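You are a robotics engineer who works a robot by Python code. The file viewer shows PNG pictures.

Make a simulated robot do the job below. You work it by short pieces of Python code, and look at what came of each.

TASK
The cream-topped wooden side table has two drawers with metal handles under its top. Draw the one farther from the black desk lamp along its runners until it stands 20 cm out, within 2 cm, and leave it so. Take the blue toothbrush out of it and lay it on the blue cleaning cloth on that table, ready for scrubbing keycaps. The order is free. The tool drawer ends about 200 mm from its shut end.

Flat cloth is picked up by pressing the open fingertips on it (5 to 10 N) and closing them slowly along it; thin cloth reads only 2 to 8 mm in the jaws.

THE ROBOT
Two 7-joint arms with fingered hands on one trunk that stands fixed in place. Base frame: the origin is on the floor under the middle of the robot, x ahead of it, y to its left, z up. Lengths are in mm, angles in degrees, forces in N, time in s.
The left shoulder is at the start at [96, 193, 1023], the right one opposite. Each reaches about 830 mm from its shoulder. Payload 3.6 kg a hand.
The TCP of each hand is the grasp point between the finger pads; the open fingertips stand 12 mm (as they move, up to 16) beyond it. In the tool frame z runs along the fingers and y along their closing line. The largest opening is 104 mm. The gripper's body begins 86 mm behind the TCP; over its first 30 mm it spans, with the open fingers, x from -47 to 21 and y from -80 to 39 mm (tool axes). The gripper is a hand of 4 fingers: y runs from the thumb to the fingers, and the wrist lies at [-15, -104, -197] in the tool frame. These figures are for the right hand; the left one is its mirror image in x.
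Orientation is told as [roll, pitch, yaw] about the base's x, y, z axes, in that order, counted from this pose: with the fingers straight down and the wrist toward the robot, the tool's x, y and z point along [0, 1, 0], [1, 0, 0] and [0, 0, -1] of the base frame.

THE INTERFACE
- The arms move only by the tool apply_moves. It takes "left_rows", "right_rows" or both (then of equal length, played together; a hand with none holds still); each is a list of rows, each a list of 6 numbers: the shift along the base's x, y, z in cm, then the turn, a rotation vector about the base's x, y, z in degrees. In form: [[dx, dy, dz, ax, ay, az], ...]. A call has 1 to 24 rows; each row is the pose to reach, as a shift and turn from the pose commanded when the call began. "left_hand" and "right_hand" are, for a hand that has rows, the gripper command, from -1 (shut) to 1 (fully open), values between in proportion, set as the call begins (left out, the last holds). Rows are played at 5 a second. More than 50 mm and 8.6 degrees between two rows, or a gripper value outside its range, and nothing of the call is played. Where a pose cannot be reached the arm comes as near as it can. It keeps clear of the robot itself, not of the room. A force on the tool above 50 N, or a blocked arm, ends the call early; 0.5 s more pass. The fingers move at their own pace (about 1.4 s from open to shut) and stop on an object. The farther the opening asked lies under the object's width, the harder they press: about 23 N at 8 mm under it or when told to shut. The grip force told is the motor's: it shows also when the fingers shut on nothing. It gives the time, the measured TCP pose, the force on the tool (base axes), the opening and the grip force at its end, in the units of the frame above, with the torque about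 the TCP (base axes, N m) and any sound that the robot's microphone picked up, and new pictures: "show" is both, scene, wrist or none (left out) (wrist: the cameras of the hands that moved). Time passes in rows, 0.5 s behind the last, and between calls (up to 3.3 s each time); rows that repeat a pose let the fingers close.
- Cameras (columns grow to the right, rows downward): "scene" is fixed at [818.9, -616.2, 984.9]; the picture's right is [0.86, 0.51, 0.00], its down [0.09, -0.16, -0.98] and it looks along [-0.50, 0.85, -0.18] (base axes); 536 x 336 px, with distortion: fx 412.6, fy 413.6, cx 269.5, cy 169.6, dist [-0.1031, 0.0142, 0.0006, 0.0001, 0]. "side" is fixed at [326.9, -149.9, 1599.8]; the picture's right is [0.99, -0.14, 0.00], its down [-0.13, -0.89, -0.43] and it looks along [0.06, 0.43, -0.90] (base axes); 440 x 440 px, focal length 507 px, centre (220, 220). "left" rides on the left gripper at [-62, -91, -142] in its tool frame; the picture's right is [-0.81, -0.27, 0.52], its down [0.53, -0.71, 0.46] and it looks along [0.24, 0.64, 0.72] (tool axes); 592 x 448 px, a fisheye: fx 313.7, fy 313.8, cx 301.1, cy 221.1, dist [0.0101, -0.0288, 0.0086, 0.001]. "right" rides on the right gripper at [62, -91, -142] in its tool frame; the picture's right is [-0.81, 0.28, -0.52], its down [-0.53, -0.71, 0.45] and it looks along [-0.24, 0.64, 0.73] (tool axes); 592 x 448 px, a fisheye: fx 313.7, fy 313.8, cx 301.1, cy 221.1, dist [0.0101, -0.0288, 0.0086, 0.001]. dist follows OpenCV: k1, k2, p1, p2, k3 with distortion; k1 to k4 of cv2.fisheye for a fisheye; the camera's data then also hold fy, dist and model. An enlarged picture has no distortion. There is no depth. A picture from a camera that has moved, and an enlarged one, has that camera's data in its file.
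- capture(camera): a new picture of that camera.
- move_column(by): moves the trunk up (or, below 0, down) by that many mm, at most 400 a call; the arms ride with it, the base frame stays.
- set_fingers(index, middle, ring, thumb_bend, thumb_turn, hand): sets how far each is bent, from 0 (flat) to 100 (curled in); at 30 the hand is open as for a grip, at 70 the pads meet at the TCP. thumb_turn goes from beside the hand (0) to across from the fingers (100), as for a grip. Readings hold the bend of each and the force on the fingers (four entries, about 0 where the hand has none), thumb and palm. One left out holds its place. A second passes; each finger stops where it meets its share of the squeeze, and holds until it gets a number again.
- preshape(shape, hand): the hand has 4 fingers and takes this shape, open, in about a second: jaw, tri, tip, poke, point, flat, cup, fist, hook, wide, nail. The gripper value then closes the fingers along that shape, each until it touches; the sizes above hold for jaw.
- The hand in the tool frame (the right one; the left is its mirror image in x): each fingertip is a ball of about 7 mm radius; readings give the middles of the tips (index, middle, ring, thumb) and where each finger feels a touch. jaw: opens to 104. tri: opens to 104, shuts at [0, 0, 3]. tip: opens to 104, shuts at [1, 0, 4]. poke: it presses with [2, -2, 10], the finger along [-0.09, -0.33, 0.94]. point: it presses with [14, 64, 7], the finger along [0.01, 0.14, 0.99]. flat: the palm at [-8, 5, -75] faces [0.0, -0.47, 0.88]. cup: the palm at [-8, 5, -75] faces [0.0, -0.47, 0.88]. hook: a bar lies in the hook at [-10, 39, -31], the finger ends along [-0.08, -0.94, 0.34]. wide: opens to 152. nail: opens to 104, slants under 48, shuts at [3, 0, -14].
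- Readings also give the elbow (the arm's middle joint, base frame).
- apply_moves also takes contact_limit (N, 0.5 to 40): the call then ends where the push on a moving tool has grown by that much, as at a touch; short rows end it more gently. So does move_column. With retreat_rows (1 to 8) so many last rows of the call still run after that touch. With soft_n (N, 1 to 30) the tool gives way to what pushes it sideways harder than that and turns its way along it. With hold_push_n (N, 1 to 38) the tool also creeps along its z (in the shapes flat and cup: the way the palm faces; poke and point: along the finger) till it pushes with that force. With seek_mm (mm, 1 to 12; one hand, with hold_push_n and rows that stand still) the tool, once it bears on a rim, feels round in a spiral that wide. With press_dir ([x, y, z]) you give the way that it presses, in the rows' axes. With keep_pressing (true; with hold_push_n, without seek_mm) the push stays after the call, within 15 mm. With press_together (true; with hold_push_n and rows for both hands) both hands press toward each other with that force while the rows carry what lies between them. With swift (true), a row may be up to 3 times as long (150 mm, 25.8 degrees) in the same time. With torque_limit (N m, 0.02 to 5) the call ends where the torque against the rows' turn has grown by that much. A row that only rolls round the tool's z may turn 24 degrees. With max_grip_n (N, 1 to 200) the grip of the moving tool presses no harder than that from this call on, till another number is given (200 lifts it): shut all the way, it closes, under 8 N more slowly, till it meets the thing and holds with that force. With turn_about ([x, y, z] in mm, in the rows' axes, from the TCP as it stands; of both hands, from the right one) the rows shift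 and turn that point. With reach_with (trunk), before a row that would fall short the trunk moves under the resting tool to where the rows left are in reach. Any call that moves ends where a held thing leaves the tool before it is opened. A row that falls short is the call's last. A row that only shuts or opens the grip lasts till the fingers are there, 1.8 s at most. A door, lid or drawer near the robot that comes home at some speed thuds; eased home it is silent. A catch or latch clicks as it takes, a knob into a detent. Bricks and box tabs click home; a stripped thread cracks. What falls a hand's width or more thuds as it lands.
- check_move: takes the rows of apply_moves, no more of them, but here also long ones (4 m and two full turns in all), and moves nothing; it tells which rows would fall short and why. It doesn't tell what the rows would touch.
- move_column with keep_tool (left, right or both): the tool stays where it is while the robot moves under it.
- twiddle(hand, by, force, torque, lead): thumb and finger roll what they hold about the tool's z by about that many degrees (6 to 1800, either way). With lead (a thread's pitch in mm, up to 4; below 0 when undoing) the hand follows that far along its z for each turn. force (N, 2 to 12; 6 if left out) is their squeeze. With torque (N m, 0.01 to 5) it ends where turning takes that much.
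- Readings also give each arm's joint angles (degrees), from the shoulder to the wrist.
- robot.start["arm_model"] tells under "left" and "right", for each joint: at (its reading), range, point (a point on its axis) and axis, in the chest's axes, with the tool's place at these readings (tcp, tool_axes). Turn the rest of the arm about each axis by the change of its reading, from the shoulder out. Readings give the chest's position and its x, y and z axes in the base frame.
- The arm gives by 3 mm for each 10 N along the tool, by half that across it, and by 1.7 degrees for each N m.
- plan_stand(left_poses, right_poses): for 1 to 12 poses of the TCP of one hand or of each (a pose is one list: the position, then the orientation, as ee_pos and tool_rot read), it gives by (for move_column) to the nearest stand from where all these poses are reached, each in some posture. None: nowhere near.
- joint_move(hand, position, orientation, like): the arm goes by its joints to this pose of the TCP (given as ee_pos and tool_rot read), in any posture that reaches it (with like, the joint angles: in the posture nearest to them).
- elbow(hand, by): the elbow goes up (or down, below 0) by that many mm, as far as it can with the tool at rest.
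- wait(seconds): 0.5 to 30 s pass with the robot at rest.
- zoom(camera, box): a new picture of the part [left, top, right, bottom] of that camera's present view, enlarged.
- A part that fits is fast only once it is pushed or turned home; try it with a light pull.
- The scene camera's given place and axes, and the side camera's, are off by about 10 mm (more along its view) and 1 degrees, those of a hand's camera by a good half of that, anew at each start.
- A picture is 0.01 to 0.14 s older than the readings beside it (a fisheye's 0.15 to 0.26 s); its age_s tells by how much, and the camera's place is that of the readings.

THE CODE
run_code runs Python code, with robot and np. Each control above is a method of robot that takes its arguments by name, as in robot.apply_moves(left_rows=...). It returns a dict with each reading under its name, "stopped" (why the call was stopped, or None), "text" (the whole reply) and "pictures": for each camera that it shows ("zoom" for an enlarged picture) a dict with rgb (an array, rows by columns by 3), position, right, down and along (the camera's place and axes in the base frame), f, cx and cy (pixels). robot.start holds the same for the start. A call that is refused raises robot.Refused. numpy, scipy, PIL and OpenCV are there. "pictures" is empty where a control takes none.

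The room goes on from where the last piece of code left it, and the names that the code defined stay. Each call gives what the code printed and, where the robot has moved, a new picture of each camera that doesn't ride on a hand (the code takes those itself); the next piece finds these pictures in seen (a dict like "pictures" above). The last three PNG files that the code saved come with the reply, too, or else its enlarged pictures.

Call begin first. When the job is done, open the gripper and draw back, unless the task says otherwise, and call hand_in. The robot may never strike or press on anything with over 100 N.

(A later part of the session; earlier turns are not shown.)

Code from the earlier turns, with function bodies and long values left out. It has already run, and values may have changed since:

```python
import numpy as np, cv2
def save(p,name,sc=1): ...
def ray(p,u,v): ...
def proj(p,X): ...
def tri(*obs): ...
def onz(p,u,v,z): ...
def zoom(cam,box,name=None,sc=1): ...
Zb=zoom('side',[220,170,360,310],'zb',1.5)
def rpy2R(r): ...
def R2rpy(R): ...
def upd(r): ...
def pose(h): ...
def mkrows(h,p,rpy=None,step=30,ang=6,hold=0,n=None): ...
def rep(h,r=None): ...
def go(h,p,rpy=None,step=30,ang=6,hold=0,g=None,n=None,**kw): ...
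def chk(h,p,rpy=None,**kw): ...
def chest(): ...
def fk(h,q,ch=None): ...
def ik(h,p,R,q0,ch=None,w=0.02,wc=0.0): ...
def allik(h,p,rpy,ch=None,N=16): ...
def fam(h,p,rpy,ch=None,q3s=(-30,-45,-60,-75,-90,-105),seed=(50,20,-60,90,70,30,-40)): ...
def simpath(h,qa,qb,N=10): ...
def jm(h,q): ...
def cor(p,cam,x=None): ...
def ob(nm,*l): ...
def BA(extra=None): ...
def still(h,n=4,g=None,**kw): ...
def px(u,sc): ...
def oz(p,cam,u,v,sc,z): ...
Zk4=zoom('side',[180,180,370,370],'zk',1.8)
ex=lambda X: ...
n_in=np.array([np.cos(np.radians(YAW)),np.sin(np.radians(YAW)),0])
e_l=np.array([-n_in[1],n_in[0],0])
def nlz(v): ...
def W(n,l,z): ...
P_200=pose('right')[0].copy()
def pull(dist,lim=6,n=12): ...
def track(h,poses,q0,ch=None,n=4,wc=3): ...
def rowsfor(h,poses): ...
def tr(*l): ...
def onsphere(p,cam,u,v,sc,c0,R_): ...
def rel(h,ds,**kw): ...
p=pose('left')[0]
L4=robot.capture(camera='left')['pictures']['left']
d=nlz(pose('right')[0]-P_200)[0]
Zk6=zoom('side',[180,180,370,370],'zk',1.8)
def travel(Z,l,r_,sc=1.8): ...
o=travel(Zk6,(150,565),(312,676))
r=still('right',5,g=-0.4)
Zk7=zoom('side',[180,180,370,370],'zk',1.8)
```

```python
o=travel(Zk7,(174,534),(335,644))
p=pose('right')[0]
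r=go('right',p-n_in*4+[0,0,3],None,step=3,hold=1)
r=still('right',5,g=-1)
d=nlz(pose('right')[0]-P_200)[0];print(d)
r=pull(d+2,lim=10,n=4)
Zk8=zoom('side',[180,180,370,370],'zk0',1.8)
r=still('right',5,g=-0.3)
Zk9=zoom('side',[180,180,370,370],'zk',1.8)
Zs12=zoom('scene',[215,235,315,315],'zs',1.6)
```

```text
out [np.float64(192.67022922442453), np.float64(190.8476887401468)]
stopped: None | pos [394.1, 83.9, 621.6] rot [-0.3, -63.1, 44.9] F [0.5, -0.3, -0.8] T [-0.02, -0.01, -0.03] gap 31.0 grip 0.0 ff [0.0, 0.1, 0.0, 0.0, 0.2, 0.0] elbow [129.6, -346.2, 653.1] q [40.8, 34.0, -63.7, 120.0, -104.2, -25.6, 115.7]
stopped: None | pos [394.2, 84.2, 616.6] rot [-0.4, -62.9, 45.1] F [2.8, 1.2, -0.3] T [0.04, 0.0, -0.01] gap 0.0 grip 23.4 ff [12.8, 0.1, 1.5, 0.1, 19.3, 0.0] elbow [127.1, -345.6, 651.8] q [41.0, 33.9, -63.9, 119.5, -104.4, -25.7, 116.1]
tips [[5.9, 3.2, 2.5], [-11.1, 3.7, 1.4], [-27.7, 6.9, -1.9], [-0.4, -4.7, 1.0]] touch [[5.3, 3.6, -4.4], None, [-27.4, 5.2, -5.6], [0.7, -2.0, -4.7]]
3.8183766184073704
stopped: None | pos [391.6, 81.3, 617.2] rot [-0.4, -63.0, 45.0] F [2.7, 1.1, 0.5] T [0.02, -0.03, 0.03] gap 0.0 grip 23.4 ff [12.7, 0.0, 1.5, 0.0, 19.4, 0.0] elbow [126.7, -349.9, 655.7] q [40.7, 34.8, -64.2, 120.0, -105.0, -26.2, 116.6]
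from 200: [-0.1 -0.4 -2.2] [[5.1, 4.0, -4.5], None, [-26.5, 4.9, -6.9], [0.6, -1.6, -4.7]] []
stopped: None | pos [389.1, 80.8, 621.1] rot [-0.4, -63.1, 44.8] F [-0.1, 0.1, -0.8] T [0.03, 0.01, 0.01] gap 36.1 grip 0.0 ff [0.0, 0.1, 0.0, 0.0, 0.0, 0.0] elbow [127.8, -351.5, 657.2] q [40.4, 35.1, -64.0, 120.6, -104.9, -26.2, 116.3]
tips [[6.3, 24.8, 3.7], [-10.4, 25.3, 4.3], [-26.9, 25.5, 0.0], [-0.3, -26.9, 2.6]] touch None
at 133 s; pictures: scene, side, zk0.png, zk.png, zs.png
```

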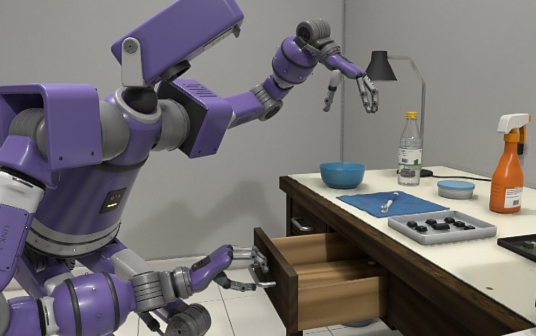

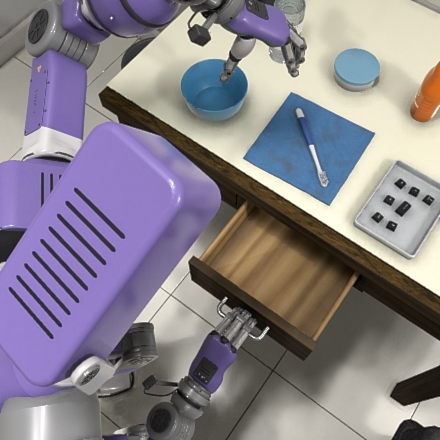

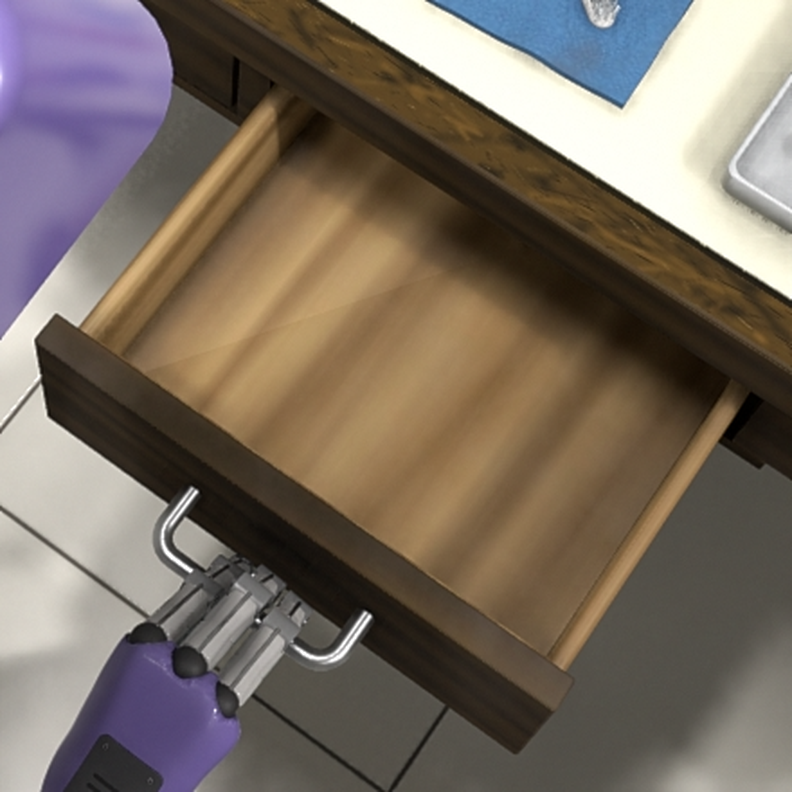

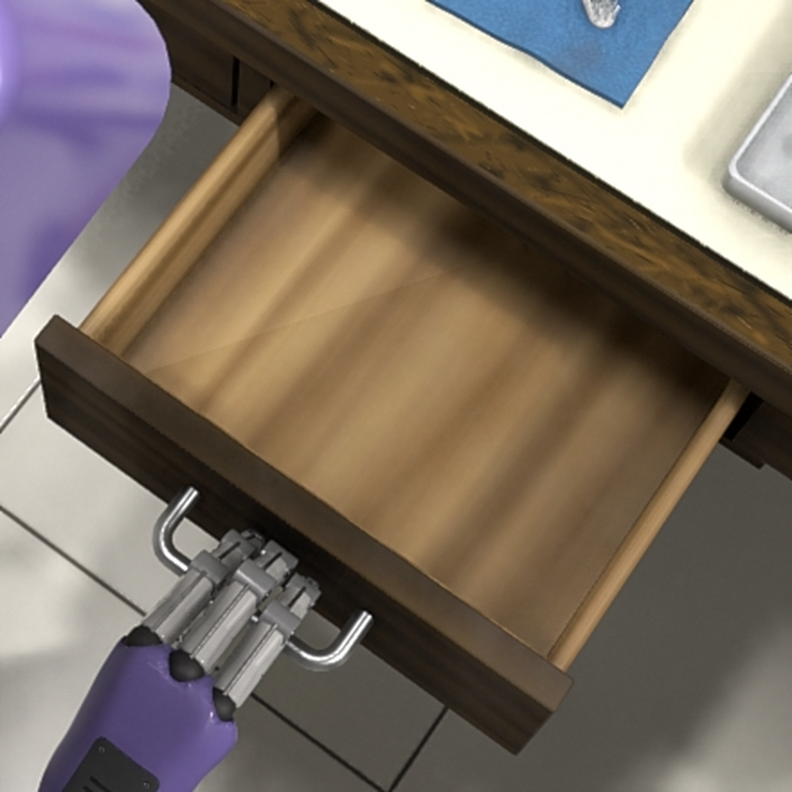

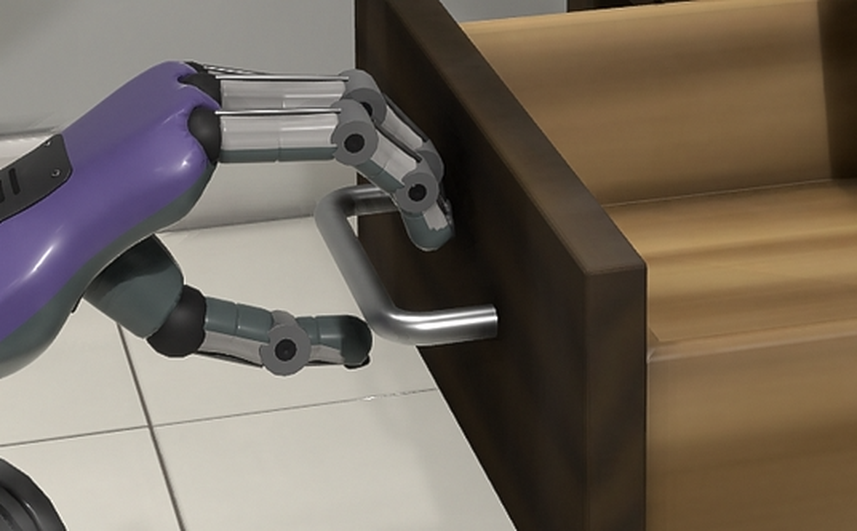

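```python
p=pose('right')[0]
r=go('right',p-n_in*16+[0,0,8],None,step=4,contact_limit=3)
r=go('right',p-n_in*85+[0,0,8],None,step=10,hold=1,contact_limit=4)
r=still('right',5,g=1)
r=upd(robot.wait(seconds=3))
Zk10=zoom('side',[180,180,370,370],'zk',1.8)
Zk11=zoom('side',[160,20,440,260],'zk0',1.8)
Zs13=zoom('scene',[230,90,536,336],'zs',1.8)
from scipy.signal import fftconvolve
def shift(A,B,box):
    x0,y0,x1,y1=[int(v/1.8) for v in box]
    m=cv2.matchTemplate(B['rgb'],A['rgb'][y0:y1,x0:x1],cv2.TM_CCOEFF_NORMED);_,mx,_,loc=cv2.minMaxLoc(m);return (loc[0]-x0,loc[1]-y0,round(mx,2))
print('front corners vs. the 200.5 mm picture',shift(Zk4,Zk10,(20,295,110,430)),shift(Zk4,Zk10,(480,650,600,770)))
```

```text
stopped: None | pos [377.7, 68.6, 627.9] rot [-0.4, -63.1, 44.8] F [-0.1, -1.4, -0.4] T [-0.01, 0.02, -0.01] gap 36.1 grip 0.1 ff [0.1, 0.0, 0.0, 0.1, 0.1, 0.0] elbow [121.3, -361.1, 663.6] q [38.6, 37.7, -63.7, 123.9, -104.6, -26.7, 115.4]
stopped: None | pos [328.9, 20.9, 630.5] rot [-0.3, -63.2, 44.8] F [0.2, -1.1, -1.0] T [0.01, -0.02, 0.01] gap 36.1 grip 0.0 ff [0.1, 0.0, 0.0, 0.0, 0.0, 0.0] elbow [98.2, -414.5, 704.9] q [34.1, 49.8, -68.4, 129.4, -114.2, -36.0, 123.0]
stopped: None | pos [329.0, 21.1, 630.4] rot [-0.4, -63.1, 44.9] F [0.0, -0.6, 0.1] T [0.0, 0.01, 0.01] gap 97.7 grip 0.0 ff [0.1, 0.1, 0.0, 0.0, 0.0, 0.0] elbow [98.2, -414.5, 704.9] q [34.1, 49.7, -68.4, 129.4, -114.2, -36.0, 123.0]
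tips [[5.8, 58.1, 3.6], [-10.9, 59.0, 4.5], [-27.7, 58.5, -0.5], [-0.5, -59.0, 1.0]] touch None
front corners vs. the 200.5 mm picture (-1, 1, 0.97) (-1, 1, 0.99)
at 149 s; pictures: scene, side, zk.png, zk0.png, zs.png
```

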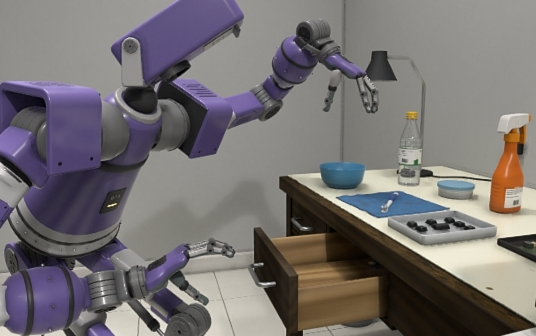

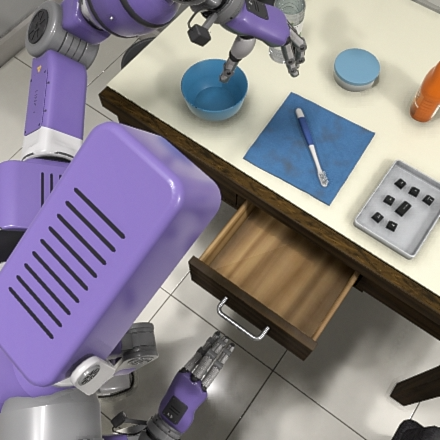

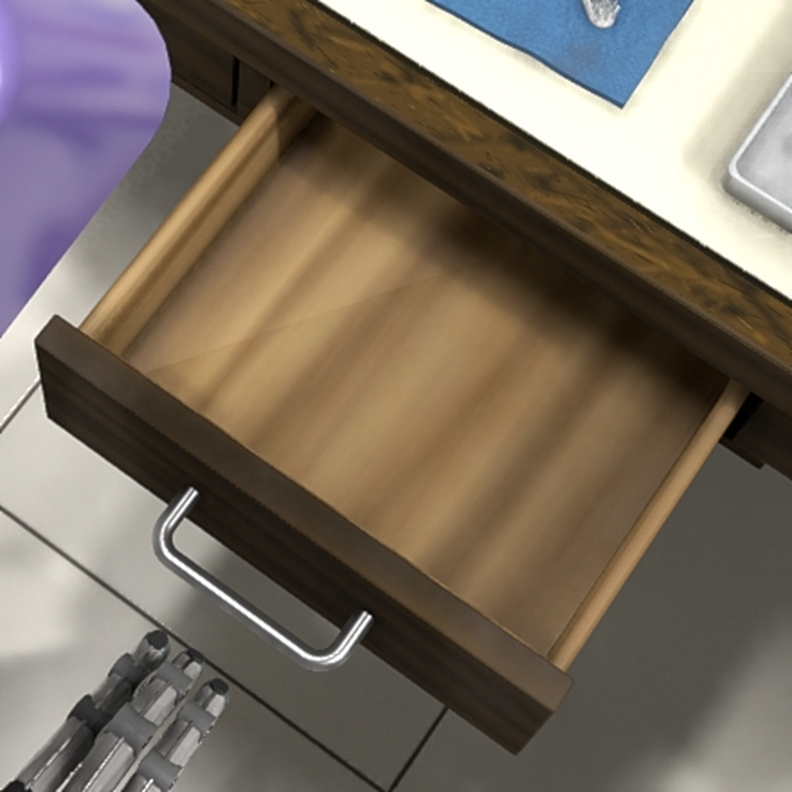

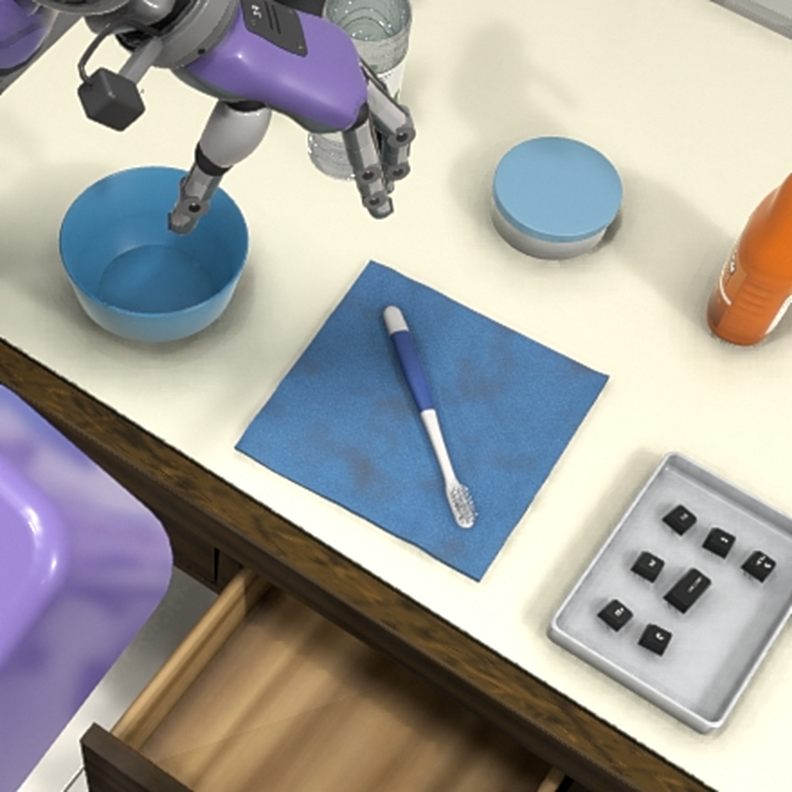

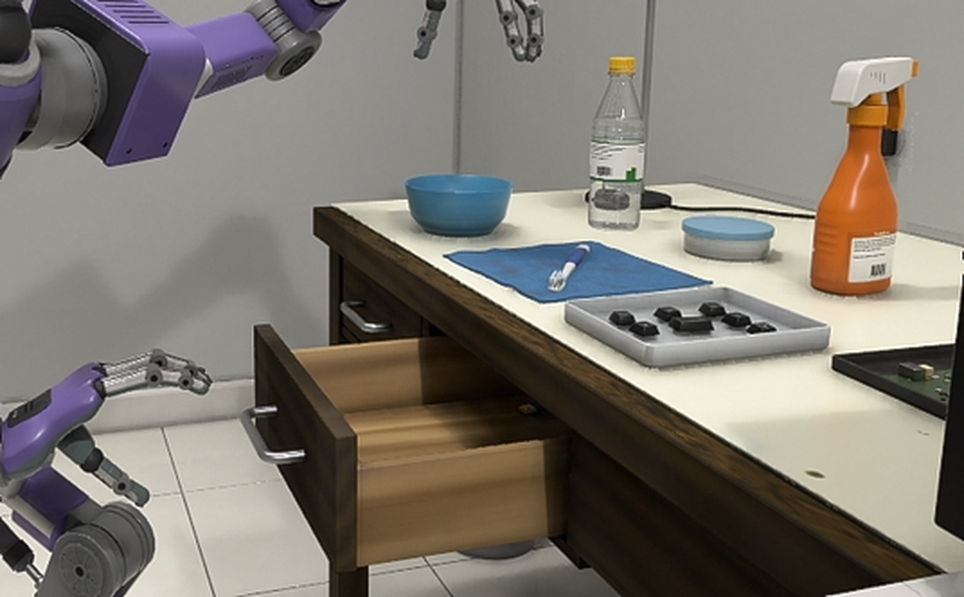

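```python
p=pose('right')[0];tgt=p-n_in*50-e_l*15+[0,0,5]
c_=chk('right',tgt,None,step=10)
if c_['text'].startswith('every'):
    r=go('right',tgt,None,step=10,hold=1,contact_limit=4)
Zk12=zoom('side',[180,180,370,370])
print(shift(Zk4,Zk12,(20,295,110,430)),shift(Zk4,Zk12,(480,650,600,770)));rep('left')
```

```text
every row is in reach
right fingertips at the last pose, as now bent (base frame): [[321.0, -1.0, 685.0], [334.0, -12.0, 686.0], [343.0, -26.0, 688.0], [287.0, -43.0, 582.0]]
stopped: None | pos [304.3, -24.7, 635.3] rot [-0.3, -63.2, 44.8] F [0.0, -0.1, -0.2] T [0.01, 0.01, 0.03] gap 97.7 grip 0.0 ff [0.1, 0.0, 0.1, 0.1, 0.0, 0.1] elbow [98.6, -450.2, 753.1] q [31.8, 60.4, -70.8, 132.3, -120.6, -43.8, 130.1]
(-1, 1, 0.97) (-1, 1, 0.99)
stopped: None | pos [471.3, 395.2, 960.1] rot [0.0, -0.2, 0.0] F [0.8, -0.5, 0.0] T [0.02, -0.02, 0.0] gap 98.2 grip 0.0 ff [0.0, 0.0, 0.1, 0.1, 0.1, 0.1] elbow [158.1, 500.4, 977.6] q [12.8, 96.1, 70.9, 108.1, 93.7, -93.6, 23.9]
at 154 s; pictures: scene, side, 201_zoom.png
```

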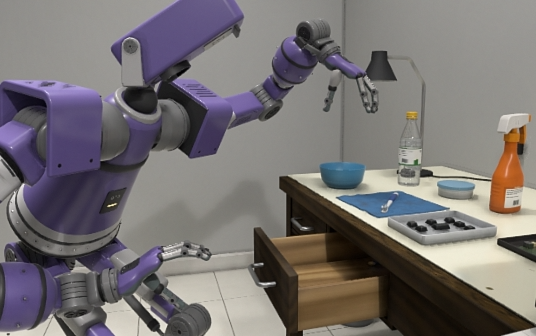

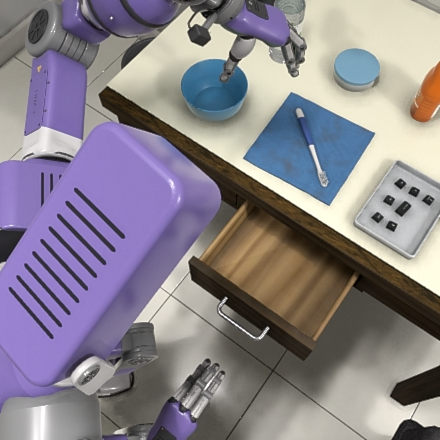

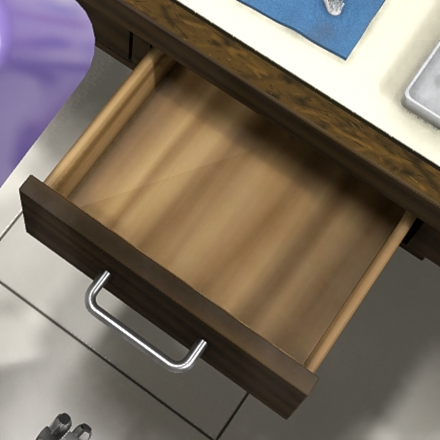

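Request:
hand_in()

```text
Handed in.
```

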